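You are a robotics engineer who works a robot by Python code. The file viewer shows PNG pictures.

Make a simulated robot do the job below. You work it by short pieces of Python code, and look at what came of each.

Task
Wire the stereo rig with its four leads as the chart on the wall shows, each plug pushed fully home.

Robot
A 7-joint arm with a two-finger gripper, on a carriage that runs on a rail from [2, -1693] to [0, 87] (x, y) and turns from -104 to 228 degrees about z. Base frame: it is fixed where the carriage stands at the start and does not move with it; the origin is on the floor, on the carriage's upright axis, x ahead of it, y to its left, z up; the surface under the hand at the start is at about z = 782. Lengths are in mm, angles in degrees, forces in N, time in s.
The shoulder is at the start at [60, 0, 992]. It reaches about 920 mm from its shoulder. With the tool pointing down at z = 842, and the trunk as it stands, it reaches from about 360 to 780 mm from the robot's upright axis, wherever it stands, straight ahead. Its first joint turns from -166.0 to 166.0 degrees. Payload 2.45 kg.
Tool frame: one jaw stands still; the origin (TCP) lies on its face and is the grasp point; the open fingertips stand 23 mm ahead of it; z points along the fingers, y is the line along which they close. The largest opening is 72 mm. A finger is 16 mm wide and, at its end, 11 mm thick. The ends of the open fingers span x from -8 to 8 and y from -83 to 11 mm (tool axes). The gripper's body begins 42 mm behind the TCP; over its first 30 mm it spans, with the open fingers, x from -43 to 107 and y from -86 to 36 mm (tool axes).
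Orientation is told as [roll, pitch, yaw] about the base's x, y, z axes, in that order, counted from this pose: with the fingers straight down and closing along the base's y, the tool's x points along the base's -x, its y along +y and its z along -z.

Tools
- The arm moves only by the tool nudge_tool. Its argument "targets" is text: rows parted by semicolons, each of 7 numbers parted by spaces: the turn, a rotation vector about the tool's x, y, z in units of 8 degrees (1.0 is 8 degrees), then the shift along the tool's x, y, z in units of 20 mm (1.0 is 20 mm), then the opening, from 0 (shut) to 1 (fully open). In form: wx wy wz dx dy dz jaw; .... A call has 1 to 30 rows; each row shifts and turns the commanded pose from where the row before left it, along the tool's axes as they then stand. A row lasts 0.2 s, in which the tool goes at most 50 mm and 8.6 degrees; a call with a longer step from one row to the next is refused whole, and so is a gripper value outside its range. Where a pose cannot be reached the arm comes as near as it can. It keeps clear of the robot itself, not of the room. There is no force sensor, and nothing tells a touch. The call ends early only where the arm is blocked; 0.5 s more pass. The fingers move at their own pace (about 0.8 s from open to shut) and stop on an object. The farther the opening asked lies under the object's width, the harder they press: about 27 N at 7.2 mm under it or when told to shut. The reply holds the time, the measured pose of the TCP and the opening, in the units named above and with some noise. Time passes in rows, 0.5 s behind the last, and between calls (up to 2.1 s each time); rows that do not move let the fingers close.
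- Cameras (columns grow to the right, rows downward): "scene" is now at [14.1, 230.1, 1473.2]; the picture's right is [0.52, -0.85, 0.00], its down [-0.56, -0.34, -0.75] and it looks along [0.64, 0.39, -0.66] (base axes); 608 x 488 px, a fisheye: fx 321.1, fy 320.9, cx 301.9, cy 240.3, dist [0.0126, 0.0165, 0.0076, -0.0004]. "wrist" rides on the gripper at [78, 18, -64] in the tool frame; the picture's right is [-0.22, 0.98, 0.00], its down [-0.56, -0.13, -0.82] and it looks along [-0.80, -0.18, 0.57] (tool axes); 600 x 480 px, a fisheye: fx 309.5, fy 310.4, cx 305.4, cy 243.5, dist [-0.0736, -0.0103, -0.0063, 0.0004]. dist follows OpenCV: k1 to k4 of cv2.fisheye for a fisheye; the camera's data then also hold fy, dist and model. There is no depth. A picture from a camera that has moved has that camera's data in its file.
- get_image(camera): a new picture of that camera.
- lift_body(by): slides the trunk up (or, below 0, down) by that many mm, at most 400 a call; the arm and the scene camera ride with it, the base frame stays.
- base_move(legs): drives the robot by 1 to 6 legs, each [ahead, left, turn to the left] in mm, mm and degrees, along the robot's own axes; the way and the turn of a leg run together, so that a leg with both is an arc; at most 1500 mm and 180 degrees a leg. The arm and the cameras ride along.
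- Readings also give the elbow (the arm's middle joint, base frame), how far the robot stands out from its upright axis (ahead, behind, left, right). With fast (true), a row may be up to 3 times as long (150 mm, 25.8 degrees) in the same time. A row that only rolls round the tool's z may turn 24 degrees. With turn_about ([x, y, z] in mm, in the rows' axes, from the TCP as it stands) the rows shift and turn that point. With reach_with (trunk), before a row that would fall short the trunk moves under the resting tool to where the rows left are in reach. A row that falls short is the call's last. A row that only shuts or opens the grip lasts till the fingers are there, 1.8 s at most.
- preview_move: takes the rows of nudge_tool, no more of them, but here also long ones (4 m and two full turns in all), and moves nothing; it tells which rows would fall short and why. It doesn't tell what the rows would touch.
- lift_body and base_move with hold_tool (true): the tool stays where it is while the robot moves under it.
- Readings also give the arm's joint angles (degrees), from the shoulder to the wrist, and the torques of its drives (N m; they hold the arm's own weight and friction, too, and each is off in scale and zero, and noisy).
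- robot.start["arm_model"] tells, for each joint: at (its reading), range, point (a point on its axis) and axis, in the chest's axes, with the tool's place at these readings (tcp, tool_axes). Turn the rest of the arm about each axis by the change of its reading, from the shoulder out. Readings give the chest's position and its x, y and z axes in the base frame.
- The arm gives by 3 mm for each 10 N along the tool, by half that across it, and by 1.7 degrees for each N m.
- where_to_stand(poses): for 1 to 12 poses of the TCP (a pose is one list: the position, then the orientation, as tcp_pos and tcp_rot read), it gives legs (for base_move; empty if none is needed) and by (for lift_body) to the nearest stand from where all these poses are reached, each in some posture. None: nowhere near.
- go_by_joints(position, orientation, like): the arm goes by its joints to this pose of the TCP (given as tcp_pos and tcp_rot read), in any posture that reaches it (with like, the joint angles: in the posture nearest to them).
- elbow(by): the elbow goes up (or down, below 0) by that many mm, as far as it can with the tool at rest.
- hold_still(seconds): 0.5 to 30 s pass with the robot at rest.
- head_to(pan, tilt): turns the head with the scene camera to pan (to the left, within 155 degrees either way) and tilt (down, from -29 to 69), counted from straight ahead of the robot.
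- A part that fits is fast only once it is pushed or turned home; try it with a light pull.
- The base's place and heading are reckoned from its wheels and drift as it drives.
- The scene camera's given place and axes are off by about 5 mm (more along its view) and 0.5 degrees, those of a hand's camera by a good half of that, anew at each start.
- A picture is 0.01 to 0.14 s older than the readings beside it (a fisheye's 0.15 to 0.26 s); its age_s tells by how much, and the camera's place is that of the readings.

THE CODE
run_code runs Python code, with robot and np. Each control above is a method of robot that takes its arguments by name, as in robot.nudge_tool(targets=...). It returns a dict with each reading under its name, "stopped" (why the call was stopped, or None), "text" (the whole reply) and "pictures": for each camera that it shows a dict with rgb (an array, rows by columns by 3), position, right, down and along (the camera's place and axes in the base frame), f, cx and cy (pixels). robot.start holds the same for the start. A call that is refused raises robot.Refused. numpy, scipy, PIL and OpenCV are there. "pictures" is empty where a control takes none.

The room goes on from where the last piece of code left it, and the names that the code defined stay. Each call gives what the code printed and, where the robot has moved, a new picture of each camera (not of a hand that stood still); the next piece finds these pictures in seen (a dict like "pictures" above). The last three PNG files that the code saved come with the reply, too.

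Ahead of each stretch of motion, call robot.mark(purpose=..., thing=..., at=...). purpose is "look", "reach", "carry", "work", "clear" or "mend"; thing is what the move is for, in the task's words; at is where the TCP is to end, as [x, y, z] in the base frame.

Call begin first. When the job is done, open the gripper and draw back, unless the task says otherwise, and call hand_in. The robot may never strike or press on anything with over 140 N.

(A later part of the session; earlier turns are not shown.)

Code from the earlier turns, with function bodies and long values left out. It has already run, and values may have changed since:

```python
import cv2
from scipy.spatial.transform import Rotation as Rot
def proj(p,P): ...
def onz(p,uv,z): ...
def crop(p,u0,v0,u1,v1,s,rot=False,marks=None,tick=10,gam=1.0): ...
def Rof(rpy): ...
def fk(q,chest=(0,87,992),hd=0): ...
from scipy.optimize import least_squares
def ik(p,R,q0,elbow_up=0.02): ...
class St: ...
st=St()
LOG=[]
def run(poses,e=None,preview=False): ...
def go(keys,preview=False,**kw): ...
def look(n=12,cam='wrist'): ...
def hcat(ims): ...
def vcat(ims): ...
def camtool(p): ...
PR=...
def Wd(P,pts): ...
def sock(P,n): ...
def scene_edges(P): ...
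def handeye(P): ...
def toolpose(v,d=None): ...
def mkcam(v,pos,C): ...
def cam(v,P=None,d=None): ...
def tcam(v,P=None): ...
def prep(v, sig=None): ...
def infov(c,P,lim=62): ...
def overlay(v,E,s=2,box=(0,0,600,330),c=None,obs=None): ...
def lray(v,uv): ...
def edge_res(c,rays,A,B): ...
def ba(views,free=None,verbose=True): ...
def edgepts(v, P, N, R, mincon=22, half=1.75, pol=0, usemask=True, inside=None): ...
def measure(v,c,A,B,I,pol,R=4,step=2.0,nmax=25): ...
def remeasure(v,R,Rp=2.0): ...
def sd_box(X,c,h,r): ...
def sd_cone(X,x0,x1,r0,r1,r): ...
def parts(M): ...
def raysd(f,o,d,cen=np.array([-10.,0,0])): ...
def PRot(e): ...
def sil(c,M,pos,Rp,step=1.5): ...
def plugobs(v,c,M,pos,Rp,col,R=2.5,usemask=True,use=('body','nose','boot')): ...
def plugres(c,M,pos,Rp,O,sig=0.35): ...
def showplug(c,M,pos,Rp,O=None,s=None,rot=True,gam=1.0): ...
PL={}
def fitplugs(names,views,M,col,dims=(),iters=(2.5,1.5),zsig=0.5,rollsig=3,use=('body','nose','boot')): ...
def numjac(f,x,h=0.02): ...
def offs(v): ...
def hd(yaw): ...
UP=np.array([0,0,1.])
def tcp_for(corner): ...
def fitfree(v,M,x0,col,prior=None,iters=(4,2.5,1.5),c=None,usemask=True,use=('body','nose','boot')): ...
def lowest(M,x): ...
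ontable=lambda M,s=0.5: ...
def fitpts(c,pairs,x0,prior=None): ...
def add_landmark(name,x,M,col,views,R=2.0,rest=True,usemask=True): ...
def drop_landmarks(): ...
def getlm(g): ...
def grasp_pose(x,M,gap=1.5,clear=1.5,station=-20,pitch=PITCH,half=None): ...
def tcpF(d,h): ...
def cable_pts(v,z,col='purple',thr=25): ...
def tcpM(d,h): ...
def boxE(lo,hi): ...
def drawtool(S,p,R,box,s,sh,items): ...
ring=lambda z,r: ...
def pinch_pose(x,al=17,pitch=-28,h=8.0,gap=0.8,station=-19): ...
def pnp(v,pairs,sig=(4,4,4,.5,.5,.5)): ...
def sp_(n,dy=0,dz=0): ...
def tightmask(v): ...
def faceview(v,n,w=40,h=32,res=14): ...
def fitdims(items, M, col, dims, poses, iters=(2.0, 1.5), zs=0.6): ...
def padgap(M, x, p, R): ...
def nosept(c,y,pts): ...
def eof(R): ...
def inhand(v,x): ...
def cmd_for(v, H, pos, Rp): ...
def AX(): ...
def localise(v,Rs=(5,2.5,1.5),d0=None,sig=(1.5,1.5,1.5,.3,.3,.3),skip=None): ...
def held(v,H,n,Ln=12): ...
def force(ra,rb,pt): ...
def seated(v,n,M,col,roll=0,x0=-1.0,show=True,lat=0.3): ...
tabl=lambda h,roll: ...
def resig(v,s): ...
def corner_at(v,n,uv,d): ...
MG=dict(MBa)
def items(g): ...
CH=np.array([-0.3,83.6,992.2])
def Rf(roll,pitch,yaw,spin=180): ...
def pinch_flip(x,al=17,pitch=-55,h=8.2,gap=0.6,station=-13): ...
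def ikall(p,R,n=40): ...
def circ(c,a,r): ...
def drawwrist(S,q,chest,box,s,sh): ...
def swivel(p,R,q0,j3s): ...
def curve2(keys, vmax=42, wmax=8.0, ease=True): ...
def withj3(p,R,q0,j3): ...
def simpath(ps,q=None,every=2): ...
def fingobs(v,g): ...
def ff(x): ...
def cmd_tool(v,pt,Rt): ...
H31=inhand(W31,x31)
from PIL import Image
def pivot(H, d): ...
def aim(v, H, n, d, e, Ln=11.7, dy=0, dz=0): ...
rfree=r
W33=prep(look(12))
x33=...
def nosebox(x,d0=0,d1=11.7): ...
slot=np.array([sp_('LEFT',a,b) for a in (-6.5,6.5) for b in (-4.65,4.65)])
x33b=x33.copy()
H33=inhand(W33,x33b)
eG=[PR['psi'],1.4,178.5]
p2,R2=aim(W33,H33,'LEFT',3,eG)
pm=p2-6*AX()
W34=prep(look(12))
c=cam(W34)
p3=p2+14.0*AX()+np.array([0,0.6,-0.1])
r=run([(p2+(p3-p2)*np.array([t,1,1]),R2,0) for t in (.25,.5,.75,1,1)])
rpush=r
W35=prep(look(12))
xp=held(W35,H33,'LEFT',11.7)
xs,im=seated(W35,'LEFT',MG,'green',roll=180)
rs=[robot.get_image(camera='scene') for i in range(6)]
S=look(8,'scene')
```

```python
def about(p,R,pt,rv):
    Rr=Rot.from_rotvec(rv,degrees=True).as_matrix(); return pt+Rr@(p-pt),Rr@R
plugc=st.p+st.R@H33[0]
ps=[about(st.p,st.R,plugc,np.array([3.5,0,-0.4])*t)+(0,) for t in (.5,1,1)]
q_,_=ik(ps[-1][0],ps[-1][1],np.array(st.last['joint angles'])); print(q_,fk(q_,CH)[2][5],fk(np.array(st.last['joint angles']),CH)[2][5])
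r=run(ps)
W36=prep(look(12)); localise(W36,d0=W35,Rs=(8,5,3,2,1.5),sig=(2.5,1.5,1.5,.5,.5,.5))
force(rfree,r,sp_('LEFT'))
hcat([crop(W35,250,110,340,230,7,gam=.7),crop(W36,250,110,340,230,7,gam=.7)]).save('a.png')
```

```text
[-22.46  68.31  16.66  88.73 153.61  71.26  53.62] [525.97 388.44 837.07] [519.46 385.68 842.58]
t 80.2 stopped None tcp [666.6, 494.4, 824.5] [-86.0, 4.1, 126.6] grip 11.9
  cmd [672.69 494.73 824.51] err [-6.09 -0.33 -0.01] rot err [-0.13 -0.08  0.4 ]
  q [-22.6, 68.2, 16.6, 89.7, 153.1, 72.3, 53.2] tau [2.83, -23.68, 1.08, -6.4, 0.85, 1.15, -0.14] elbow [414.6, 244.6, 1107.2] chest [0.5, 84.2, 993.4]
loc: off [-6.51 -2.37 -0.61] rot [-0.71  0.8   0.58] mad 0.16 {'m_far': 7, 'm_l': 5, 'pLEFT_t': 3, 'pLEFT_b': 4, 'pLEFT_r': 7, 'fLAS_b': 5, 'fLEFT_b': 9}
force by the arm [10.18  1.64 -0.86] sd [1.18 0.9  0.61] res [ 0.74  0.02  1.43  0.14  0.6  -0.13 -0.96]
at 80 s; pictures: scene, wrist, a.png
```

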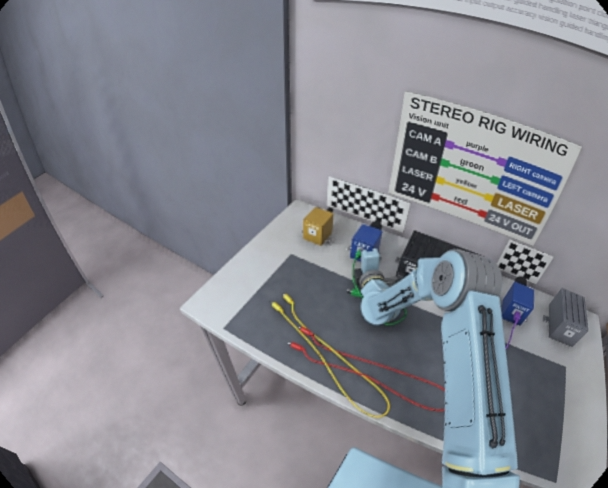

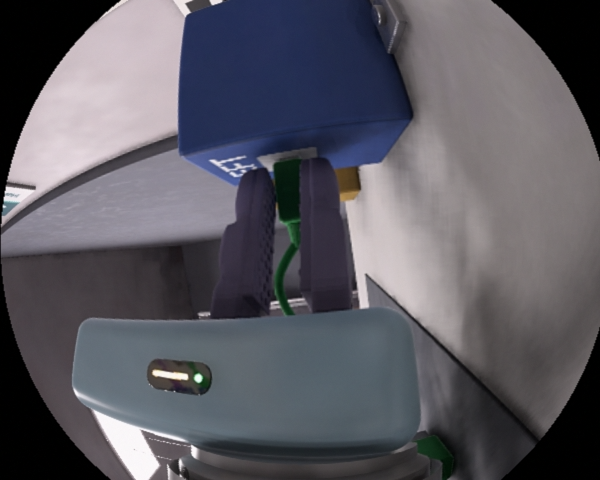

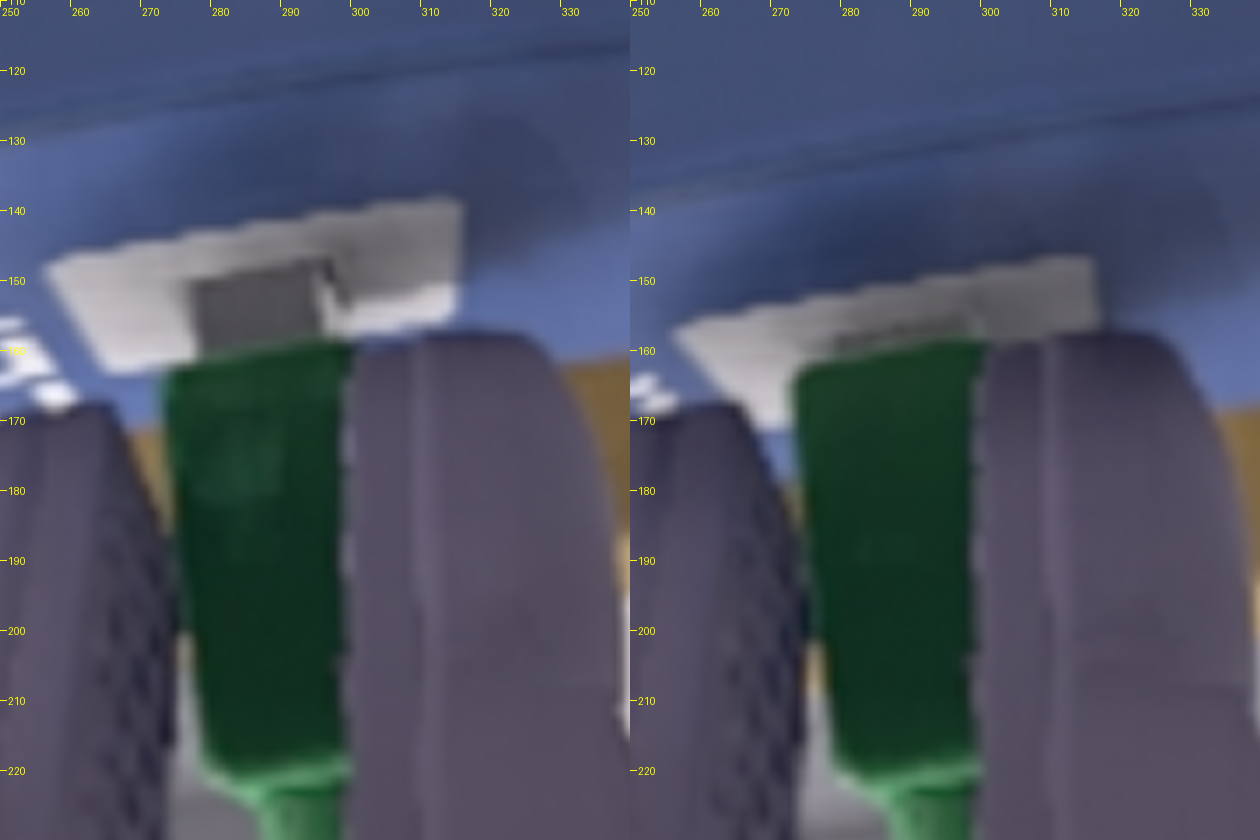

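```python
pA,RA=st.p.copy(),st.R.copy()
r=run([(pA+2*AX(),RA,0),(pA+4*AX(),RA,0),(pA+4*AX(),RA,0)])
W37=prep(look(12)); localise(W37,d0=W36,Rs=(8,5,3,2,1.5),sig=(2.5,1.5,1.5,.5,.5,.5))
force(rfree,r,sp_('LEFT')); print(toolpose(W36)[0],toolpose(W37)[0])
hcat([crop(W36,250,110,340,230,7,gam=.6),crop(W37,250,110,340,230,7,gam=.6)]).save('a.png')
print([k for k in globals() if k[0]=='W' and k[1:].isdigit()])
```

```text
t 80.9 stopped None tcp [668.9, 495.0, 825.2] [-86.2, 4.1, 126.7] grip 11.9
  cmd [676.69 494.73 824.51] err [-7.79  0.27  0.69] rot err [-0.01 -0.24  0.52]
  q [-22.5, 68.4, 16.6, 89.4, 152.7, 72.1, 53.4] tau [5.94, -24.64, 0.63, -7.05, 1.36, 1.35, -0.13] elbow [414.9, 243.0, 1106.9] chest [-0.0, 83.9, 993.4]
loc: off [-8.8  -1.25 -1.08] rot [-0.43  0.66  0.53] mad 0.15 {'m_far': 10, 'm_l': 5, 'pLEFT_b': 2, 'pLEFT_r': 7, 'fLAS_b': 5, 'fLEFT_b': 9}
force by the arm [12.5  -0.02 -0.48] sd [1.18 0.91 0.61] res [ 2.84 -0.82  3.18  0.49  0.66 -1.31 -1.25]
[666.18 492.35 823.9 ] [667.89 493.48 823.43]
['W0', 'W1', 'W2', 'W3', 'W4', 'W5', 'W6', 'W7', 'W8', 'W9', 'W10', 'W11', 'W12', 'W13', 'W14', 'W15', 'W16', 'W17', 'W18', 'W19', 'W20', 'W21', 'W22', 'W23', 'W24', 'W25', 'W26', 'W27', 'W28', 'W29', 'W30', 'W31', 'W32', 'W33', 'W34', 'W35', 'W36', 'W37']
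at 81 s; pictures: scene, wrist, a.png
```

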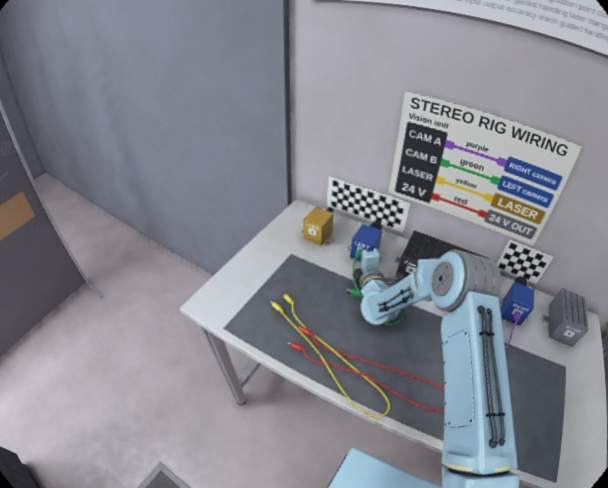

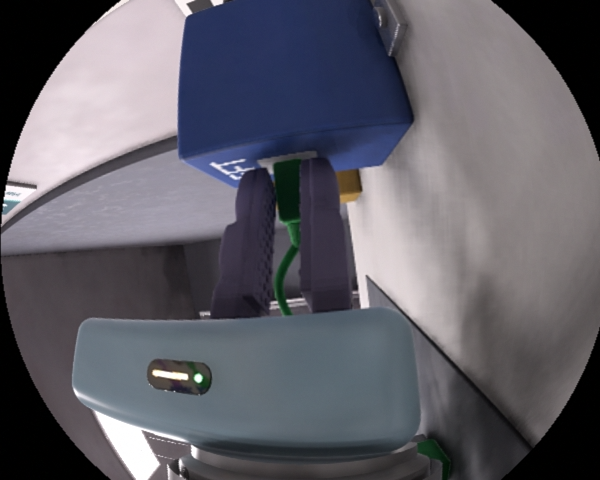

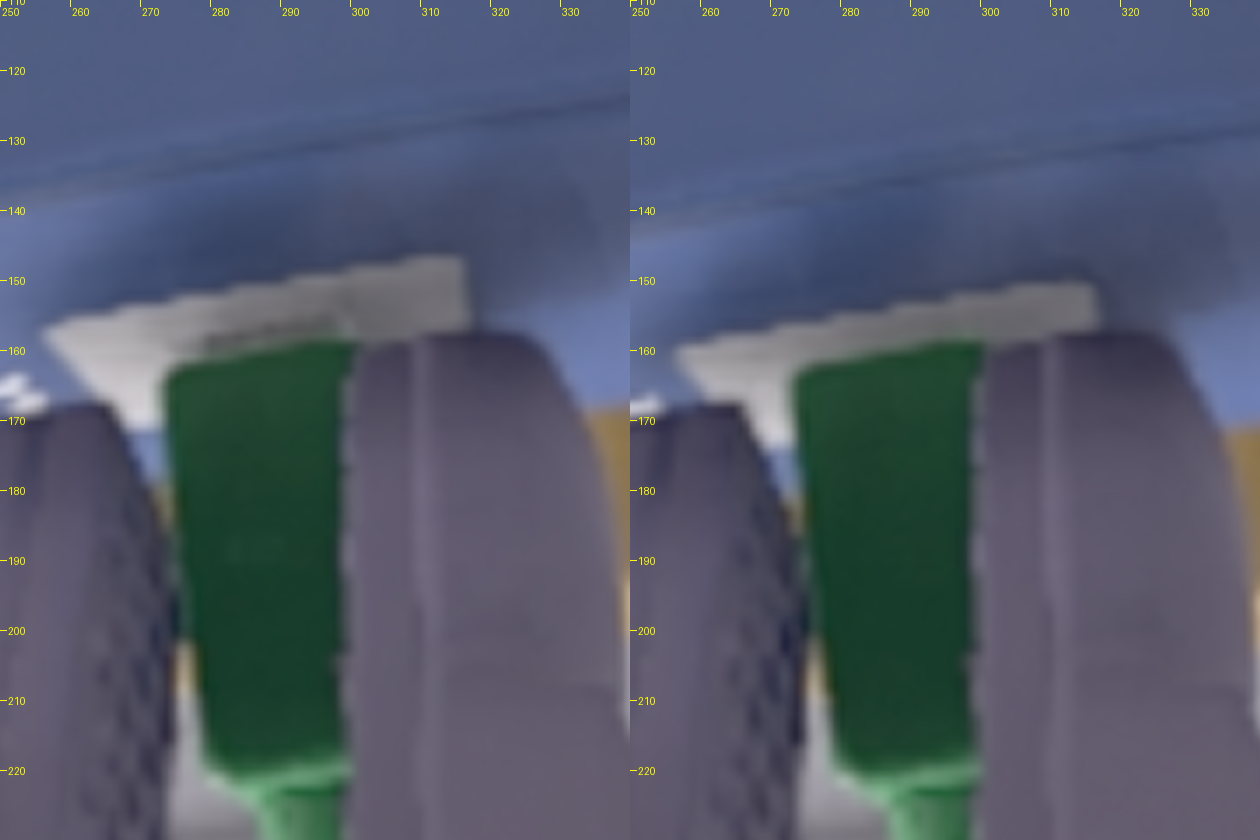

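```python
r=run([(pA+7*AX(),RA,0),(pA+7*AX(),RA,0)])
W38=prep(look(12)); localise(W38,d0=W37,Rs=(8,5,3,2,1.5),sig=(2.5,1.5,1.5,.5,.5,.5))
force(rfree,r,sp_('LEFT')); print(toolpose(W38)[0])
hcat([crop(W37,250,135,330,185,10,gam=.6),crop(W38,250,135,330,185,10,gam=.6)]).save('a.png')
def prof(v,u0,u1,v0,v1,slope=-0.165):
    a=np.asarray(v['rgb'],np.float32); vv=np.arange(v0,v1,.25); out=0
    for u in np.arange(u0,u1): out=out+cv2.remap(a,np.full((len(vv),1),u,np.float32),(vv+slope*(u-u0)).astype(np.float32)[:,None],cv2.INTER_CUBIC)[:,0]
    return vv,out/(u1-u0)
def strip(v):
    vv,pf=prof(v,280,294,145,170); g=np.gradient(pf[:,0]); i=np.argmax(g); j=np.argmin(g)
    w=lambda i,s: (vv[i-5:i+6]*np.maximum(s*g[i-5:i+6],0)**2).sum()/(np.maximum(s*g[i-5:i+6],0)**2).sum()
    return round(w(i,1),2),round(w(j,-1),2),round(w(j,-1)-w(i,1),2)
print([strip(v) for v in (W36,W37,W38)])
```

```text
t 81.4 stopped None tcp [668.3, 496.2, 823.8] [-86.1, 4.1, 127.0] grip 12.4
  cmd [679.69 494.74 824.51] err [-11.39   1.46  -0.71] rot err [-0.07 -0.16  0.81]
  q [-22.3, 68.5, 16.7, 89.1, 152.3, 71.7, 53.7] tau [8.72, -25.02, -0.47, -8.68, 2.07, 1.52, -0.08] elbow [415.9, 242.5, 1109.0] chest [-1.2, 84.1, 992.9]
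loc: off [-11.49  -0.93  -1.22] rot [-0.39  0.64  0.76] mad 0.19 {'m_far': 10, 'm_l': 5, 'pLEFT_b': 2, 'pLEFT_r': 7, 'fLAS_b': 5, 'fLEFT_b': 9}
force by the arm [19.02  0.52 -1.55] sd [1.18 0.91 0.61] res [ 3.46 -1.12  3.91  0.64  0.82 -1.73 -0.7 ]
[668.2  493.8  823.29]
[(np.float64(151.87), np.float64(161.43), np.float64(9.56)), (np.float64(155.14), np.float64(161.26), np.float64(6.13)), (np.float64(155.6), np.float64(161.65), np.float64(6.05))]
at 81 s; pictures: scene, wrist, a.png
```

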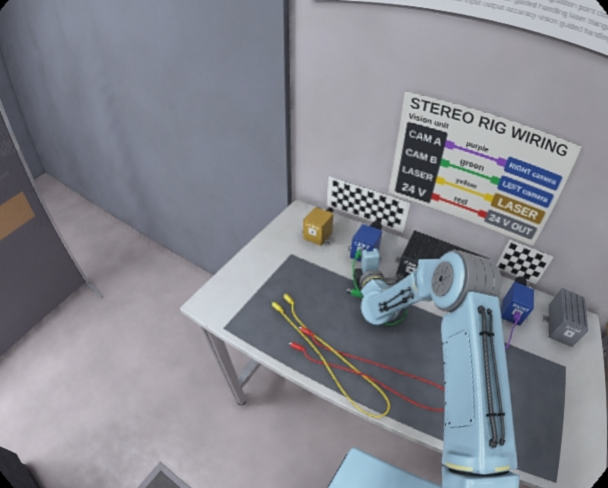

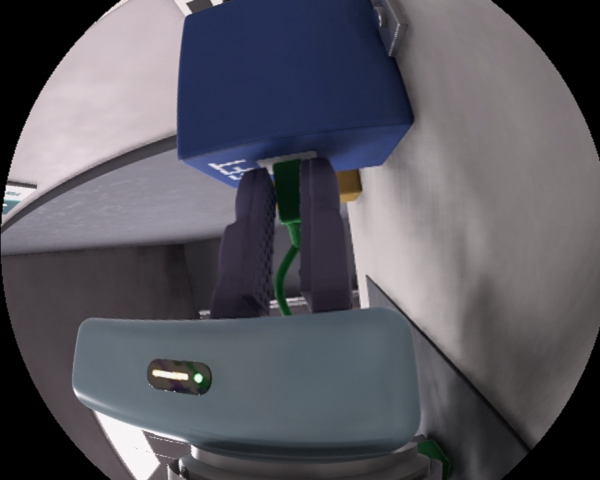

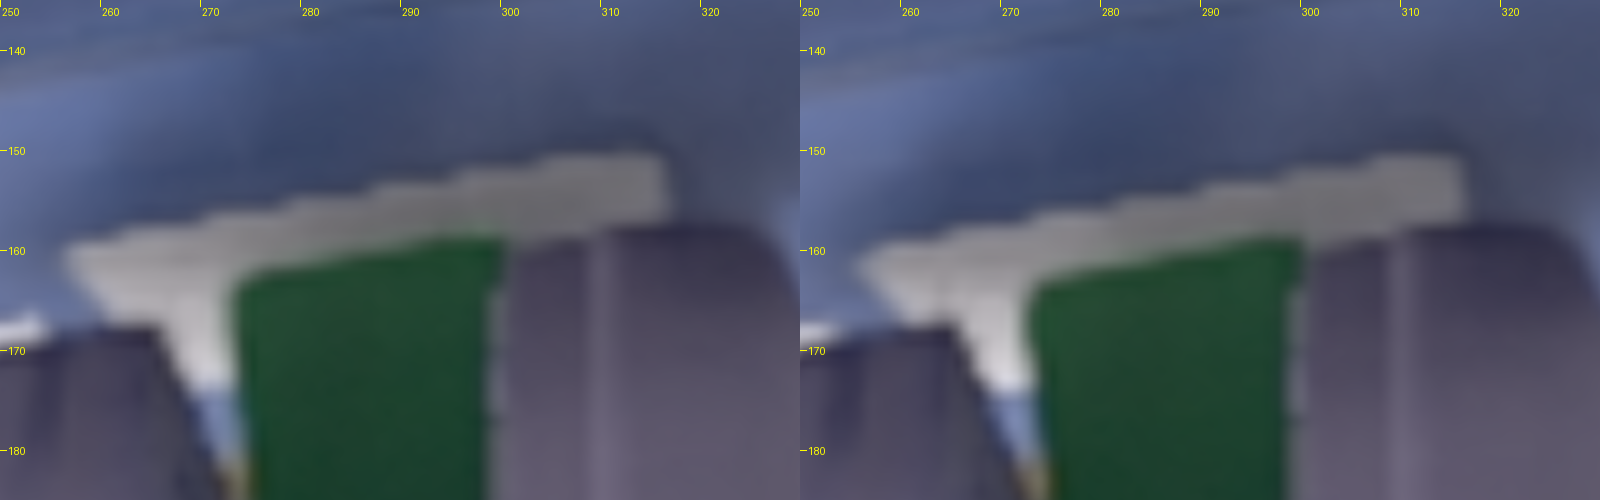

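```python
robot.mark(purpose='work',thing='light pull on green plug in LEFT camera',at=[float(a) for a in pA-8*AX()])
r=run([(pA-1*AX(),RA,0),(pA-8*AX(),RA,0),(pA-8*AX(),RA,0)])
W39=prep(look(12)); localise(W39,d0=W33,Rs=(12,8,5,3,2,1.5),sig=(4,1.5,1.5,.5,.5,.5))
force(rfree,r,sp_('LEFT')); print(toolpose(W39)[0],strip(W39))
hcat([crop(W38,250,135,330,185,10,gam=.6),crop(W39,250,135,330,185,10,gam=.6)]).save('a.png')
```

```text
t 82.1 stopped None tcp [669.8, 495.1, 823.6] [-85.7, 4.0, 125.9] grip 12.1
  cmd [664.69 494.71 824.51] err [ 5.11  0.39 -0.91] rot err [-0.22  0.22 -0.32]
  q [-22.7, 68.0, 16.8, 89.9, 154.0, 72.3, 52.7] tau [-1.69, -23.06, 2.56, -1.11, -0.37, 1.07, -0.24] elbow [417.1, 243.3, 1110.8] chest [1.5, 84.6, 993.2]
loc: off [ 3.61 -1.47 -0.98] rot [-0.36  0.53  0.2 ] mad 0.11 {'m_far': 9, 'm_l': 3, 'pLEFT_r': 8, 'fLAS_b': 5, 'fLEFT_b': 9}
force by the arm [-10.12  -6.14   3.09] sd [1.18 0.9  0.61] res [-0.63  0.01 -0.31 -0.01  0.39  0.22 -2.34]
[668.3  493.24 823.52] (np.float64(156.58), np.float64(163.19), np.float64(6.61))
at 82 s; pictures: scene, wrist, a.png
```

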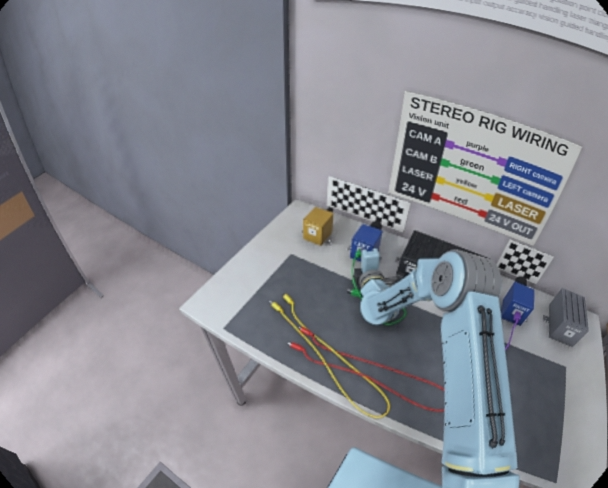

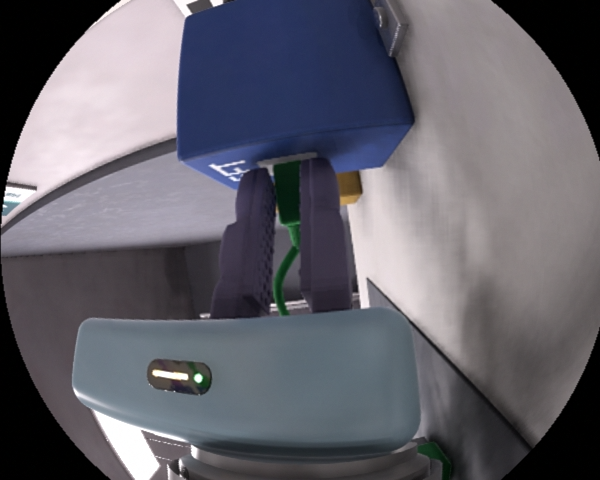

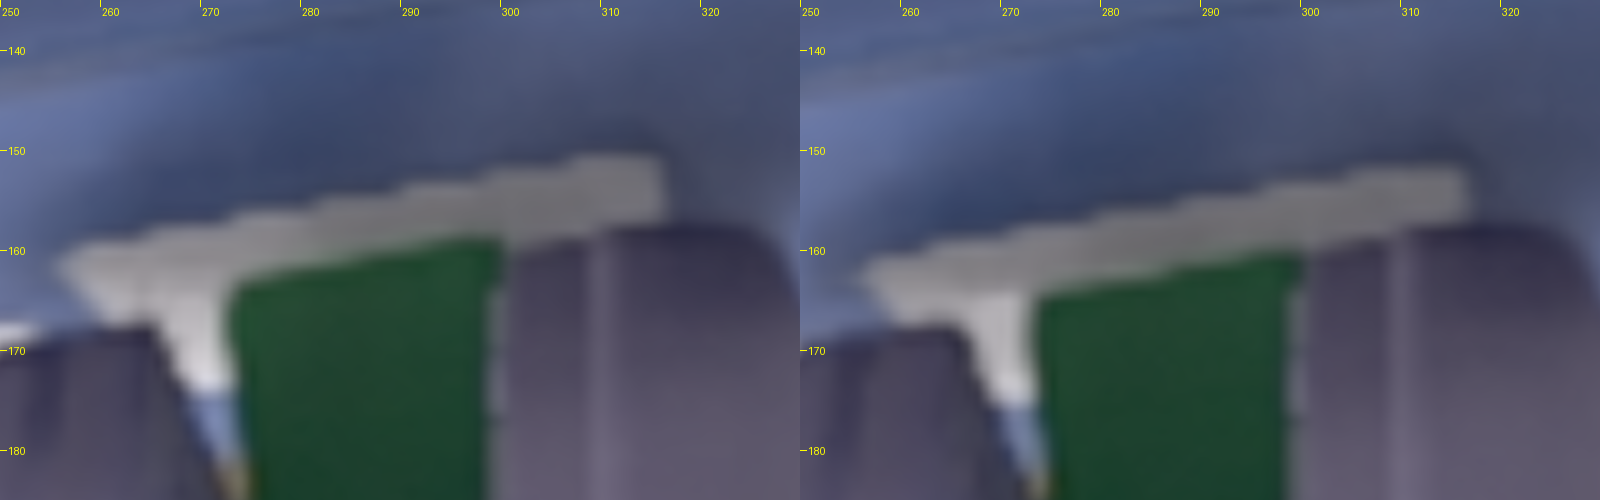

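```python
pN=pA-3*AX()+np.array([0,0.4,0])
rows=[(pA+2*AX(),RA,0),(pN,RA,0),(pN,RA,0.26),(pN+RA[:,1]*1.0,RA,0.26),(pN+RA[:,1]*1.0-RA[:,2]*10,RA,0.26)]
pw=pN+RA[:,1]*1.0-RA[:,2]*22+UP*2
rows.append((pw,RA,0.27))
def e4of(R,guess):
    f=lambda e: np.r_[Rot.from_matrix(Rf(*e,180).T@R).as_rotvec(degrees=True),1e-3*(e-guess)]
    return np.r_[least_squares(f,np.array(guess,float)).x,180]
eA=e4of(RA,[84,-54,0]); print(eA)
pg,Rg1=pinch_flip(PL['G1'],al=17,pitch=-54,h=7.5,gap=.6,station=-14.5); print(pg)
pre=pg-Rg1[:,2]*8+UP*40
keys=[(pw,[84,-54,0,180],0.27),(pw+[-14,-6,24],[76,-54,4,180],0.28),(np.array([605,465,878.]),[30,-54,55,180],0.29),(pre,[-17,-54,102.5,180],0.29)]
ps2=curve2(keys); ps=rows+ps2+[ps2[-1]]
print(len(ps),np.degrees(np.linalg.norm(Rot.from_matrix(RA.T@ps2[0][1]).as_rotvec())))
simpath(ps,every=3); print(run(ps,preview=True))
```

```text
[ 84.39 -44.78  -9.16 180.  ]
[574.08 457.52 812.01]
27 4.704765737181314
0 [675. 495. 825.] [-22.  68.  17.  88. 154.  71.  54.] 0.0 elbow [ 417.  242. 1107.] a6z -0.5
3 [670. 495. 824.] [-22.  68.  17.  89. 154.  72.  53.] 0.0 elbow [ 416.  243. 1108.] a6z -0.5
6 [645. 479. 840.] [-22.  63.  15.  98. 152.  74.  50.] 0.0 elbow [ 406.  238. 1142.] a6z -0.5
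9 [625. 472. 864.] [-21.  56.  13. 102. 143.  57.  50.] 0.0 elbow [ 389.  218. 1191.] a6z -0.37
12 [616. 469. 874.] [-17.  53.  14.  99. 121.  44.  56.] 0.0 elbow [ 389.  193. 1207.] a6z -0.17
15 [607. 466. 878.] [-15.  52.  15.  95.  94.  40.  62.] 0.0 elbow [ 389.  182. 1211.] a6z 0.05
18 [597. 462. 877.] [-15.  52.  14.  93.  77.  41.  56.] 0.0 elbow [ 387.  183. 1214.] a6z 0.12
21 [586. 457. 870.] [-14.  52.  15.  93.  68.  42.  40.] 0.0 elbow [ 391.  176. 1211.] a6z 0.13
24 [576. 452. 859.] [-10.  55.  21.  93.  62.  42.  18.] 0.0 elbow [ 404.  156. 1198.] a6z 0.13
26 [574. 451. 857.] [-9. 55. 22. 93. 62. 42. 14.] 0.0 elbow [ 406.  152. 1195.] a6z 0.13
every row is in reach
at 82 s; pictures: scene, wrist
```

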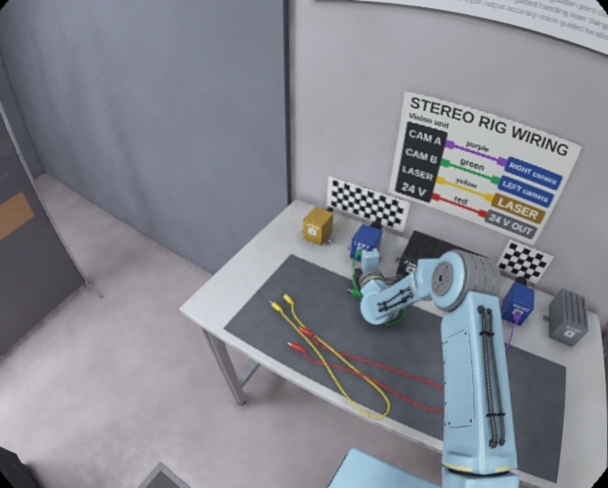

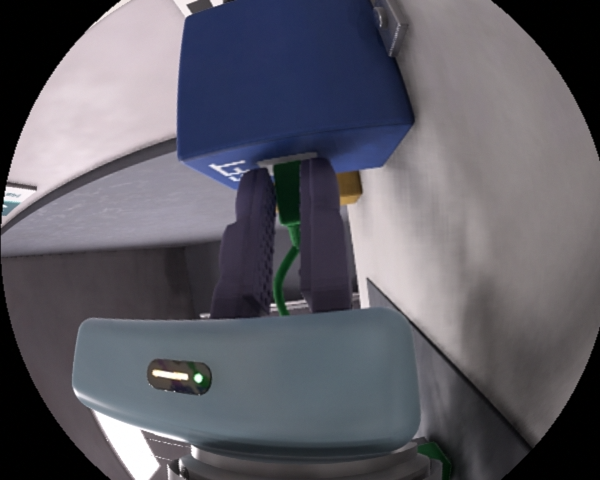

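```python
robot.mark(purpose='clear',thing='green plug in LEFT camera',at=[float(a) for a in pw])
r=run(ps[:6])
W40=prep(look(8))
robot.mark(purpose='reach',thing='second green plug',at=[float(a) for a in pg])
r=run(ps[6:]); st.e4=np.array([-17,-54,102.5,180.])
W41=prep(look(12)); localise(W41,Rs=(8,5,2.5,1.5))
Image.fromarray(W40['rgb'].astype(np.uint8)).resize((1200,960),Image.LANCZOS).save('a.png')
Image.fromarray(W41['rgb'].astype(np.uint8)).resize((1200,960),Image.LANCZOS).save('w.png')
```

```text
t 84.0 stopped None tcp [649.6, 482.7, 827.0] [-86.1, 4.0, 126.4] grip 19.5
  cmd [651.9  482.15 827.04] err [-2.3   0.55 -0.04] rot err [ 0.01 -0.1   0.21]
  q [-22.8, 66.0, 15.3, 95.1, 152.1, 76.6, 52.6] tau [-1.06, -22.38, 2.24, -3.59, -0.22, 0.73, -0.17] elbow [414.1, 244.3, 1124.9] chest [-0.7, 84.4, 991.1]
t 88.5 stopped None tcp [573.3, 451.9, 856.2] [27.3, 50.6, -55.7] grip 20.3
  cmd [574.14 450.91 856.51] err [-0.84  0.99 -0.31] rot err [-0.13  0.05  0.02]
  q [-8.2, 55.1, 22.9, 93.4, 61.0, 41.1, 15.2] tau [-0.91, -20.94, 3.27, -4.09, 0.61, 0.85, 0.1] elbow [408.3, 151.9, 1194.5] chest [-0.7, 84.3, 991.1]
loc: off [-0.87 -1.16 -0.5 ] rot [-0.33  0.31 -0.13] mad 0.1 {'m_far': 12, 'pLEFT_t': 10, 'pLEFT_l': 7, 'pLEFT_r': 10, 'pB_t': 10, 'pB_b': 10, 'pB_l': 10, 'pB_r': 9, 'pL_t': 8, 'pL_b': 5, 'pL_l': 9, 'fLAS_b': 7, 'fLEFT_b': 8, 'fC_b': 5}
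at 89 s; pictures: scene, wrist, a.png, w.png
```

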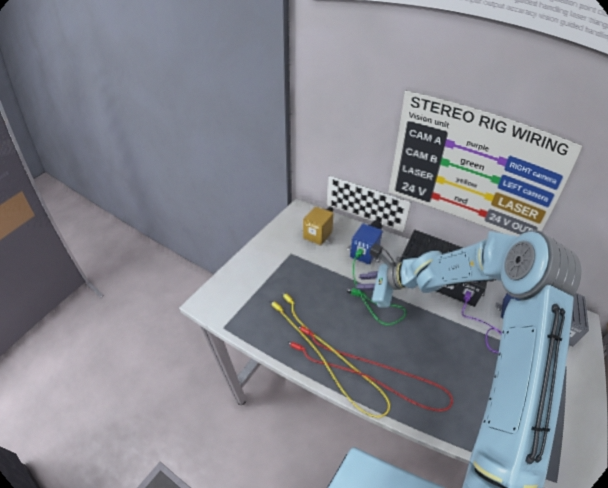

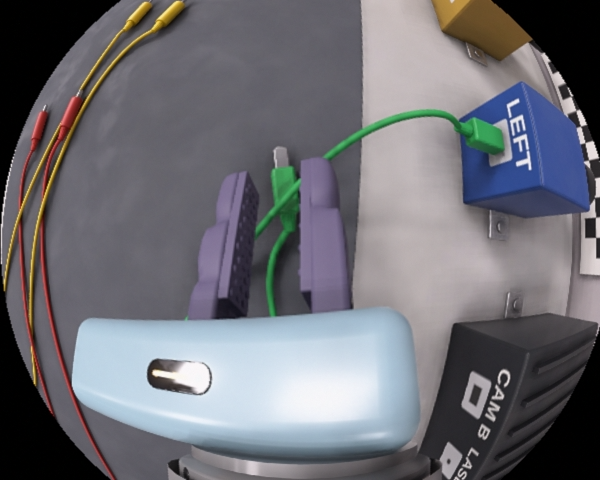

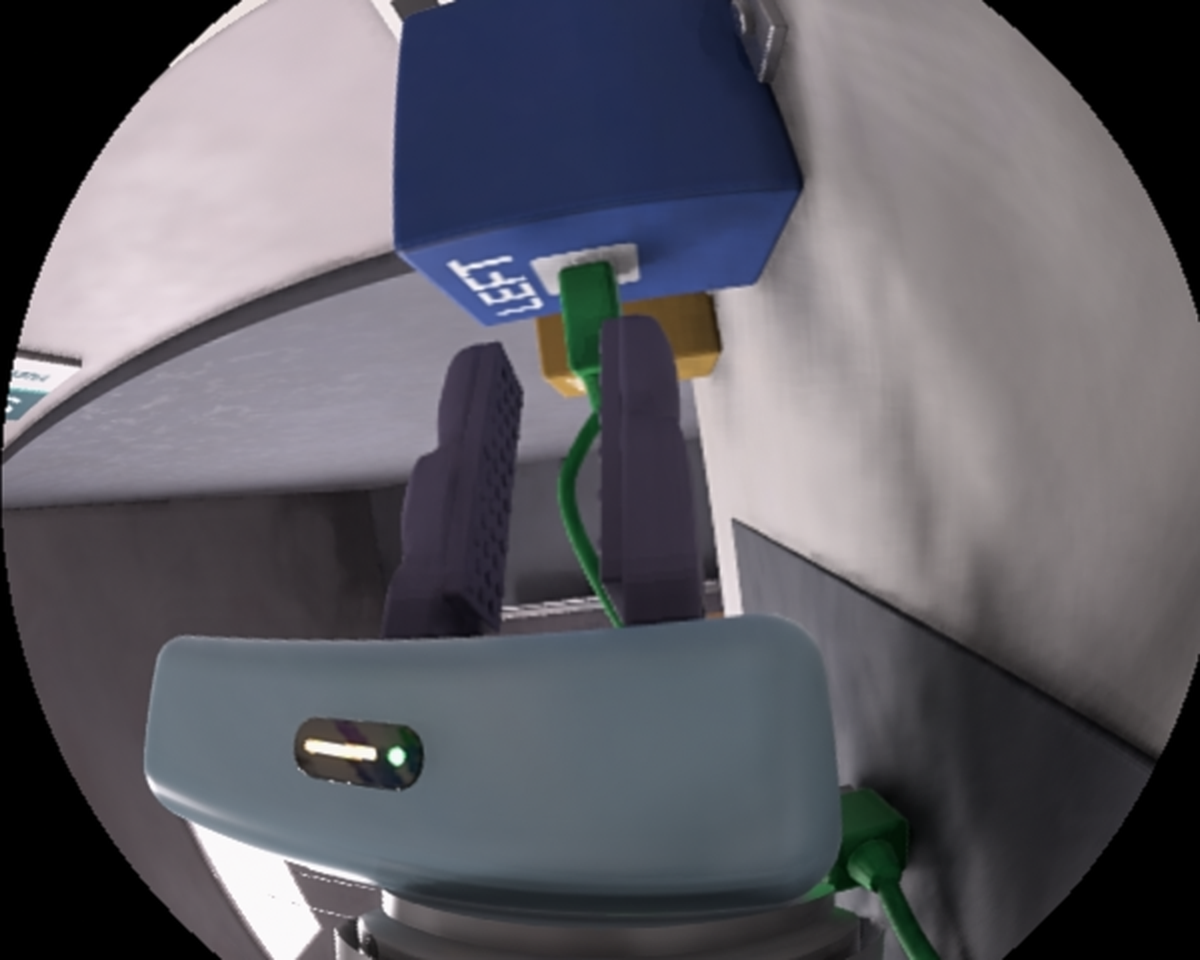

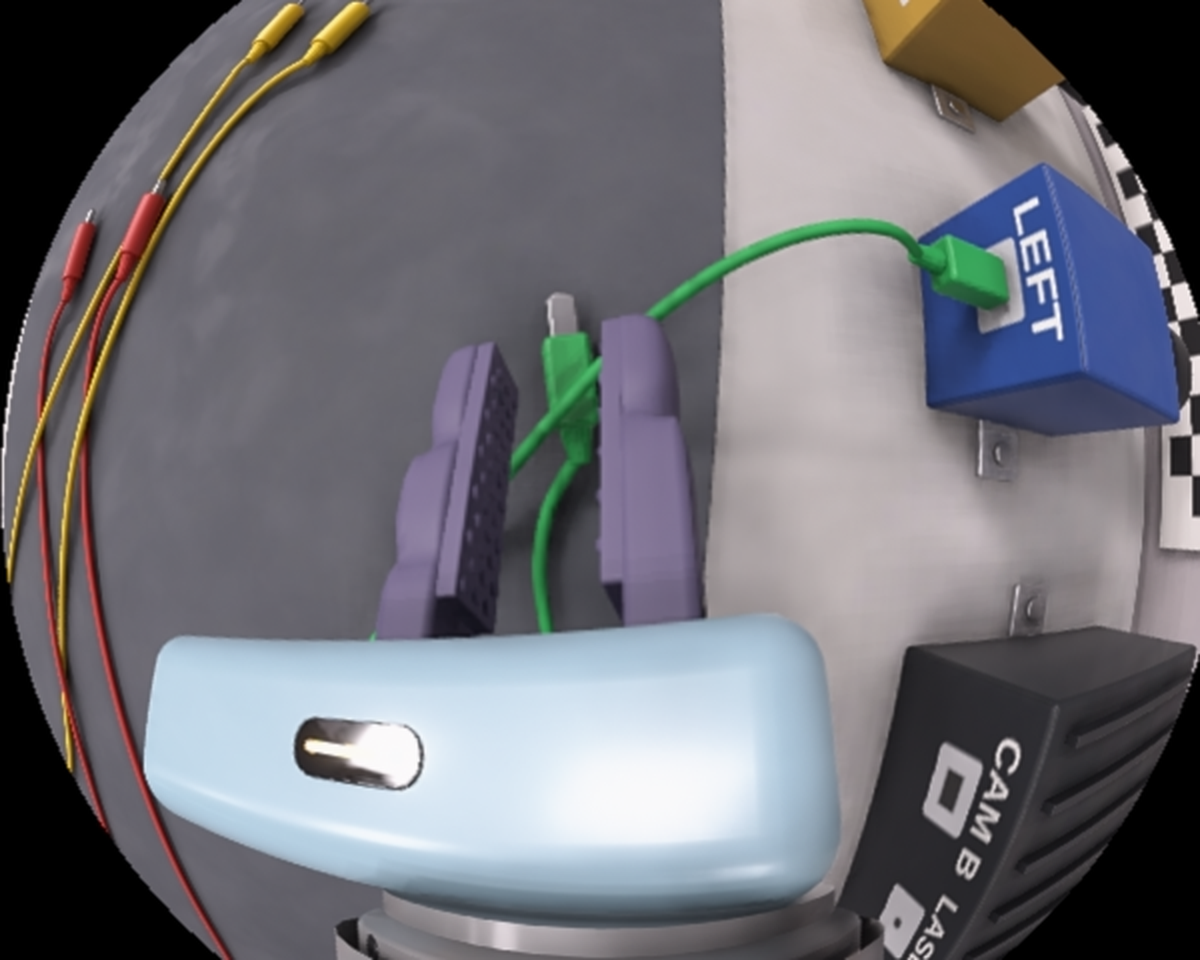

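```python
S=look(10,'scene'); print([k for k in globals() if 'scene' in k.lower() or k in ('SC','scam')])
c=cam(W41)
xs,im=seated(W41,'LEFT',MG,'green',roll=0)
x41,O=fitfree(W41,MG,PL['G1'],'green',lambda y:np.r_[(y[2]-788.3)/.3,y[4]/1.5,(y[5]-90)/3],iters=(3,2,1.5))
hcat([im,showplug(c,MG,x41[:3],PRot(x41[3:]),O,rot=False,gam=.7)]).save('a.png')
hcat([crop(S,335,240,415,335,8,gam=.8),crop(W41,240,130,340,290,5,gam=.7)]).save('b.png')
```

```text
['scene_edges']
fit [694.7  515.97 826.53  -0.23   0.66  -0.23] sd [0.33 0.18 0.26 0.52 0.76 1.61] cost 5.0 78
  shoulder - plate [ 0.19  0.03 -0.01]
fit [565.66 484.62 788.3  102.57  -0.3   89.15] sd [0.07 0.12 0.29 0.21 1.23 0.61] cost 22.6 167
at 89 s; pictures: a.png, b.png
```

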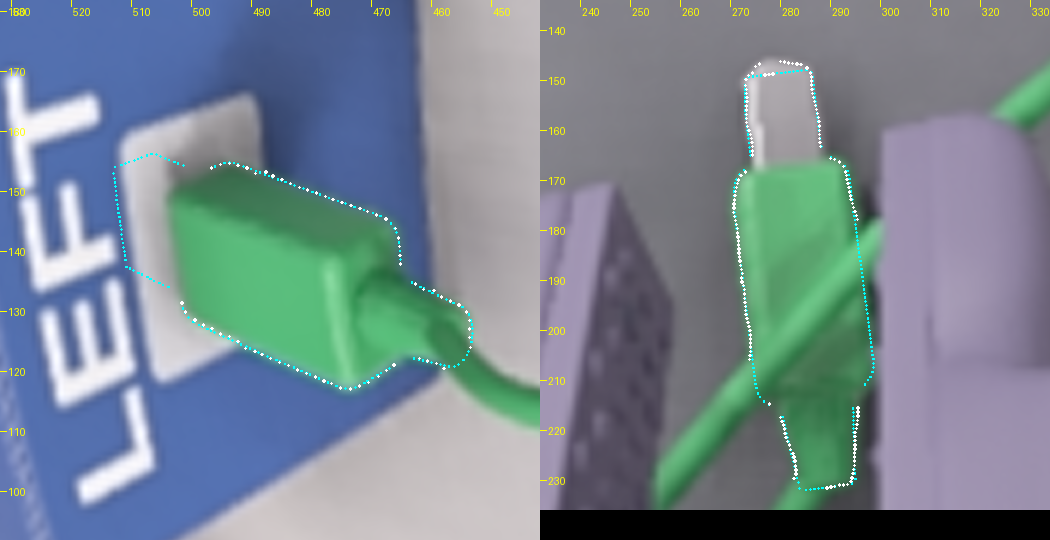

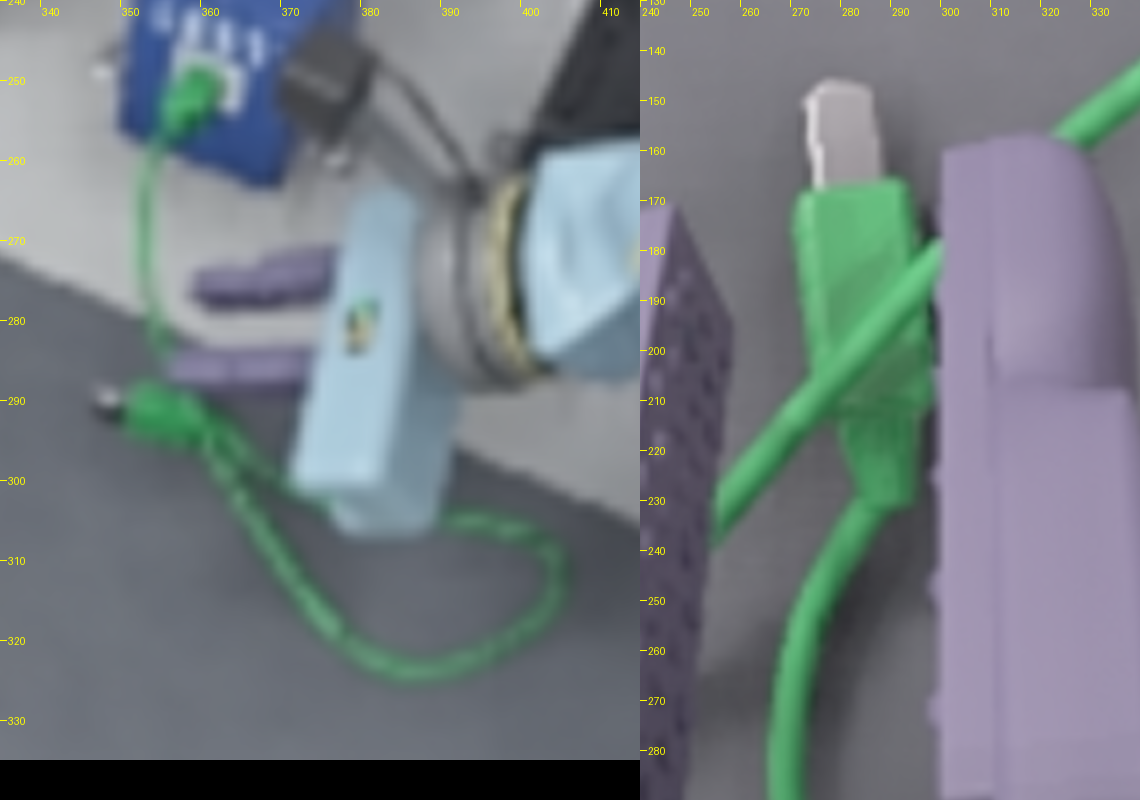

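```python
PL['G1']=x41.copy()
F,Lf=hd(x41[3])
print(proj(S,[x41[:3]-13*F,sp_('LEFT')-13*AX(),x41[:3]+6*F]))
off=np.array([355,291.5])-proj(S,[x41[:3]-13*F])[0]; print(off, np.array([358.2,253])-proj(S,[sp_('LEFT')-13*AX()])[0])
poly=np.array([(354.3,257),(353,262),(352.6,268),(353,276),(354,283),(356.3,288),(360,294),(364.5,302),(368,308),(372,314),(377,319),(383,323)],float)
from scipy.interpolate import interp1d
pp=interp1d(np.arange(len(poly)),poly,axis=0)(np.linspace(0,len(poly)-1,400))
for uv in [(440,114),(420,114),(400,118),(380,124),(360,134),(340,147),(325,157),(298,181),(285,195),(275,206),(265,219),(255,233),(187,318)]:
    zs=np.arange(778,835,.5); X=np.array([onz(c,[uv],z)[0] for z in zs]); U=proj(S,X)+off
    d=np.array([np.linalg.norm(pp-u,axis=1).min() for u in U]); i=d.argmin(); ok=zs[d<0.7]
    print(uv,X[i].round(1),d[i].round(2),(ok.min(),ok.max()) if len(ok) else None,'station/left',((X[i]-x41[:3])@F).round(1),((X[i]-x41[:3])@Lf).round(1))
print('own cord',[( ((X-x41[:3])@F).round(1),((X-x41[:3])@Lf).round(1)) for X in onz(c,[(286,233),(276,248),(270,270),(269,290),(272,315)],784)])
```

```text
[[358.44 294.5 ]
 [362.27 254.61]
 [351.79 292.89]]
[-3.44 -3.  ] [-4.07 -1.61]
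(440, 114) [642.9 516.  834.5] 0.35 (np.float64(832.0), np.float64(834.5)) station/left 13.8 -82.2
(420, 114) [630.2 512.2 834.5] 0.17 (np.float64(830.5), np.float64(834.5)) station/left 12.9 -69.0
(400, 118) [619.8 508.1 832. ] 0.03 (np.float64(827.5), np.float64(834.5)) station/left 11.2 -57.9
(380, 124) [610.4 504.1 828. ] 0.06 (np.float64(824.0), np.float64(833.0)) station/left 9.3 -47.9
(360, 134) [601.6 498.6 823. ] 0.03 (np.float64(818.5), np.float64(827.5)) station/left 5.9 -38.1
(340, 147) [593.6 493.  814.5] 0.08 (np.float64(810.0), np.float64(819.0)) station/left 2.1 -29.1
(325, 157) [587.  488.  809.5] 0.07 (np.float64(805.5), np.float64(814.5)) station/left -1.3 -21.6
(298, 181) [574.7 475.1 802.5] 0.05 (np.float64(798.5), np.float64(806.0)) station/left -11.2 -6.8
(285, 195) [568.7 467.3 800.5] 0.05 (np.float64(797.0), np.float64(804.0)) station/left -17.6 0.8
(275, 206) [564.  461.1 800. ] 0.07 (np.float64(796.5), np.float64(803.0)) station/left -22.7 6.7
(265, 219) [559.4 453.9 798. ] 0.02 (np.float64(794.5), np.float64(801.5)) station/left -28.6 12.8
(255, 233) [554.6 446.2 794.5] 0.07 (np.float64(791.0), np.float64(798.5)) station/left -35.1 19.1
(187, 318) [517.4 393.9 789.5] 0.06 (np.float64(787.0), np.float64(792.5)) station/left -78.0 66.8
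own cord [(np.float64(-36.9), np.float64(1.8)), (np.float64(-44.7), np.float64(8.7)), (np.float64(-56.7), np.float64(13.8)), (np.float64(-68.1), np.float64(16.1)), (np.float64(-83.1), np.float64(16.6))]
at 89 s; pictures: none, as the robot has not moved
```

```python
pgt,Rgt=pinch_flip(PL['G1'],al=17,pitch=-54,h=7.5,gap=.7,station=-15)
pg,Rg1=cmd_tool(W41,pgt,Rgt); e4=e4of(Rg1,[-17,-54,102.5]); print(pg,e4)
keys=[(st.p,st.e4,0.29),(pg-36*F+28*UP,e4,0.29),(pg-37*F+10*UP,e4,0.29),(pg-27*F+6*UP,e4,0.29),(pg-10*F+3*UP,e4,0.29),(pg,e4,0.29)]
ps=curve2(keys,vmax=12); ps=ps+[ps[-1]]
for p,R,j in ps: print(((p-pg)@F).round(1),(p-pg)[2].round(1))
r=run(ps); st.e4=e4
W42=prep(look(12)); localise(W42,d0=W41,Rs=(4,2.5,1.5))
c=cam(W42)
x42,O=fitfree(W42,MG,PL['G1'],'green',lambda y:np.r_[(y[2]-788.3)/.3,y[4]/1.5,(y[5]-90)/4],iters=(4,3,2,1.5))
print('gap',padgap(MG,x42,*toolpose(W42)),inhand(W42,x42),H31[0])
hcat([crop(W42,220,90,380,300,4,gam=.7),showplug(c,MG,x42[:3],PRot(x42[3:]),O,rot=False,gam=.7)]).save('a.png')
```

```text
[574.64 458.19 812.59] [-17.38 -54.27 102.62 180.  ]
-13.2 43.0
-24.1 39.5
-33.5 33.1
-36.5 22.3
-37.0 10.8
-27.4 6.1
-16.1 4.1
-4.9 1.6
0.0 0.0
0.0 0.0
t 90.7 stopped None tcp [573.4, 458.6, 813.6] [28.1, 50.7, -54.8] grip 20.3
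  cmd [574.64 458.19 812.59] err [-1.24  0.41  1.01] rot err [-0.1  0.   0.1]
  q [-8.2, 60.8, 24.1, 91.5, 63.5, 38.9, 10.3] tau [-1.06, -22.08, 3.55, -3.51, 0.6, 0.76, 0.02] elbow [425.7, 151.6, 1157.6] chest [-0.8, 84.4, 991.1]
loc: off [-0.49 -2.36 -0.39] rot [-0.33  0.41 -0.02] mad 0.15 {'m_far': 14, 'pLEFT_t': 10, 'pLEFT_b': 3, 'pLEFT_l': 5, 'pLEFT_r': 10, 'pB_t': 6, 'pB_b': 10, 'pB_l': 10, 'pB_r': 10, 'fLAS_b': 3, 'fLEFT_b': 10, 'fC_b': 6}
fit [565.83 484.84 788.18 102.19   0.33  89.48] sd [0.07 0.11 0.27 0.2  1.07 0.59] cost 24.0 147
gap -0.9285055373456692 (array([-0.48, -8.66, 37.58]), array([[ 0.58,  0.78, -0.23],
       [ 0.01,  0.28,  0.96],
       [ 0.81, -0.56,  0.16]])) [-1.49 -7.84 36.51]
at 91 s; pictures: scene, wrist, a.png
```

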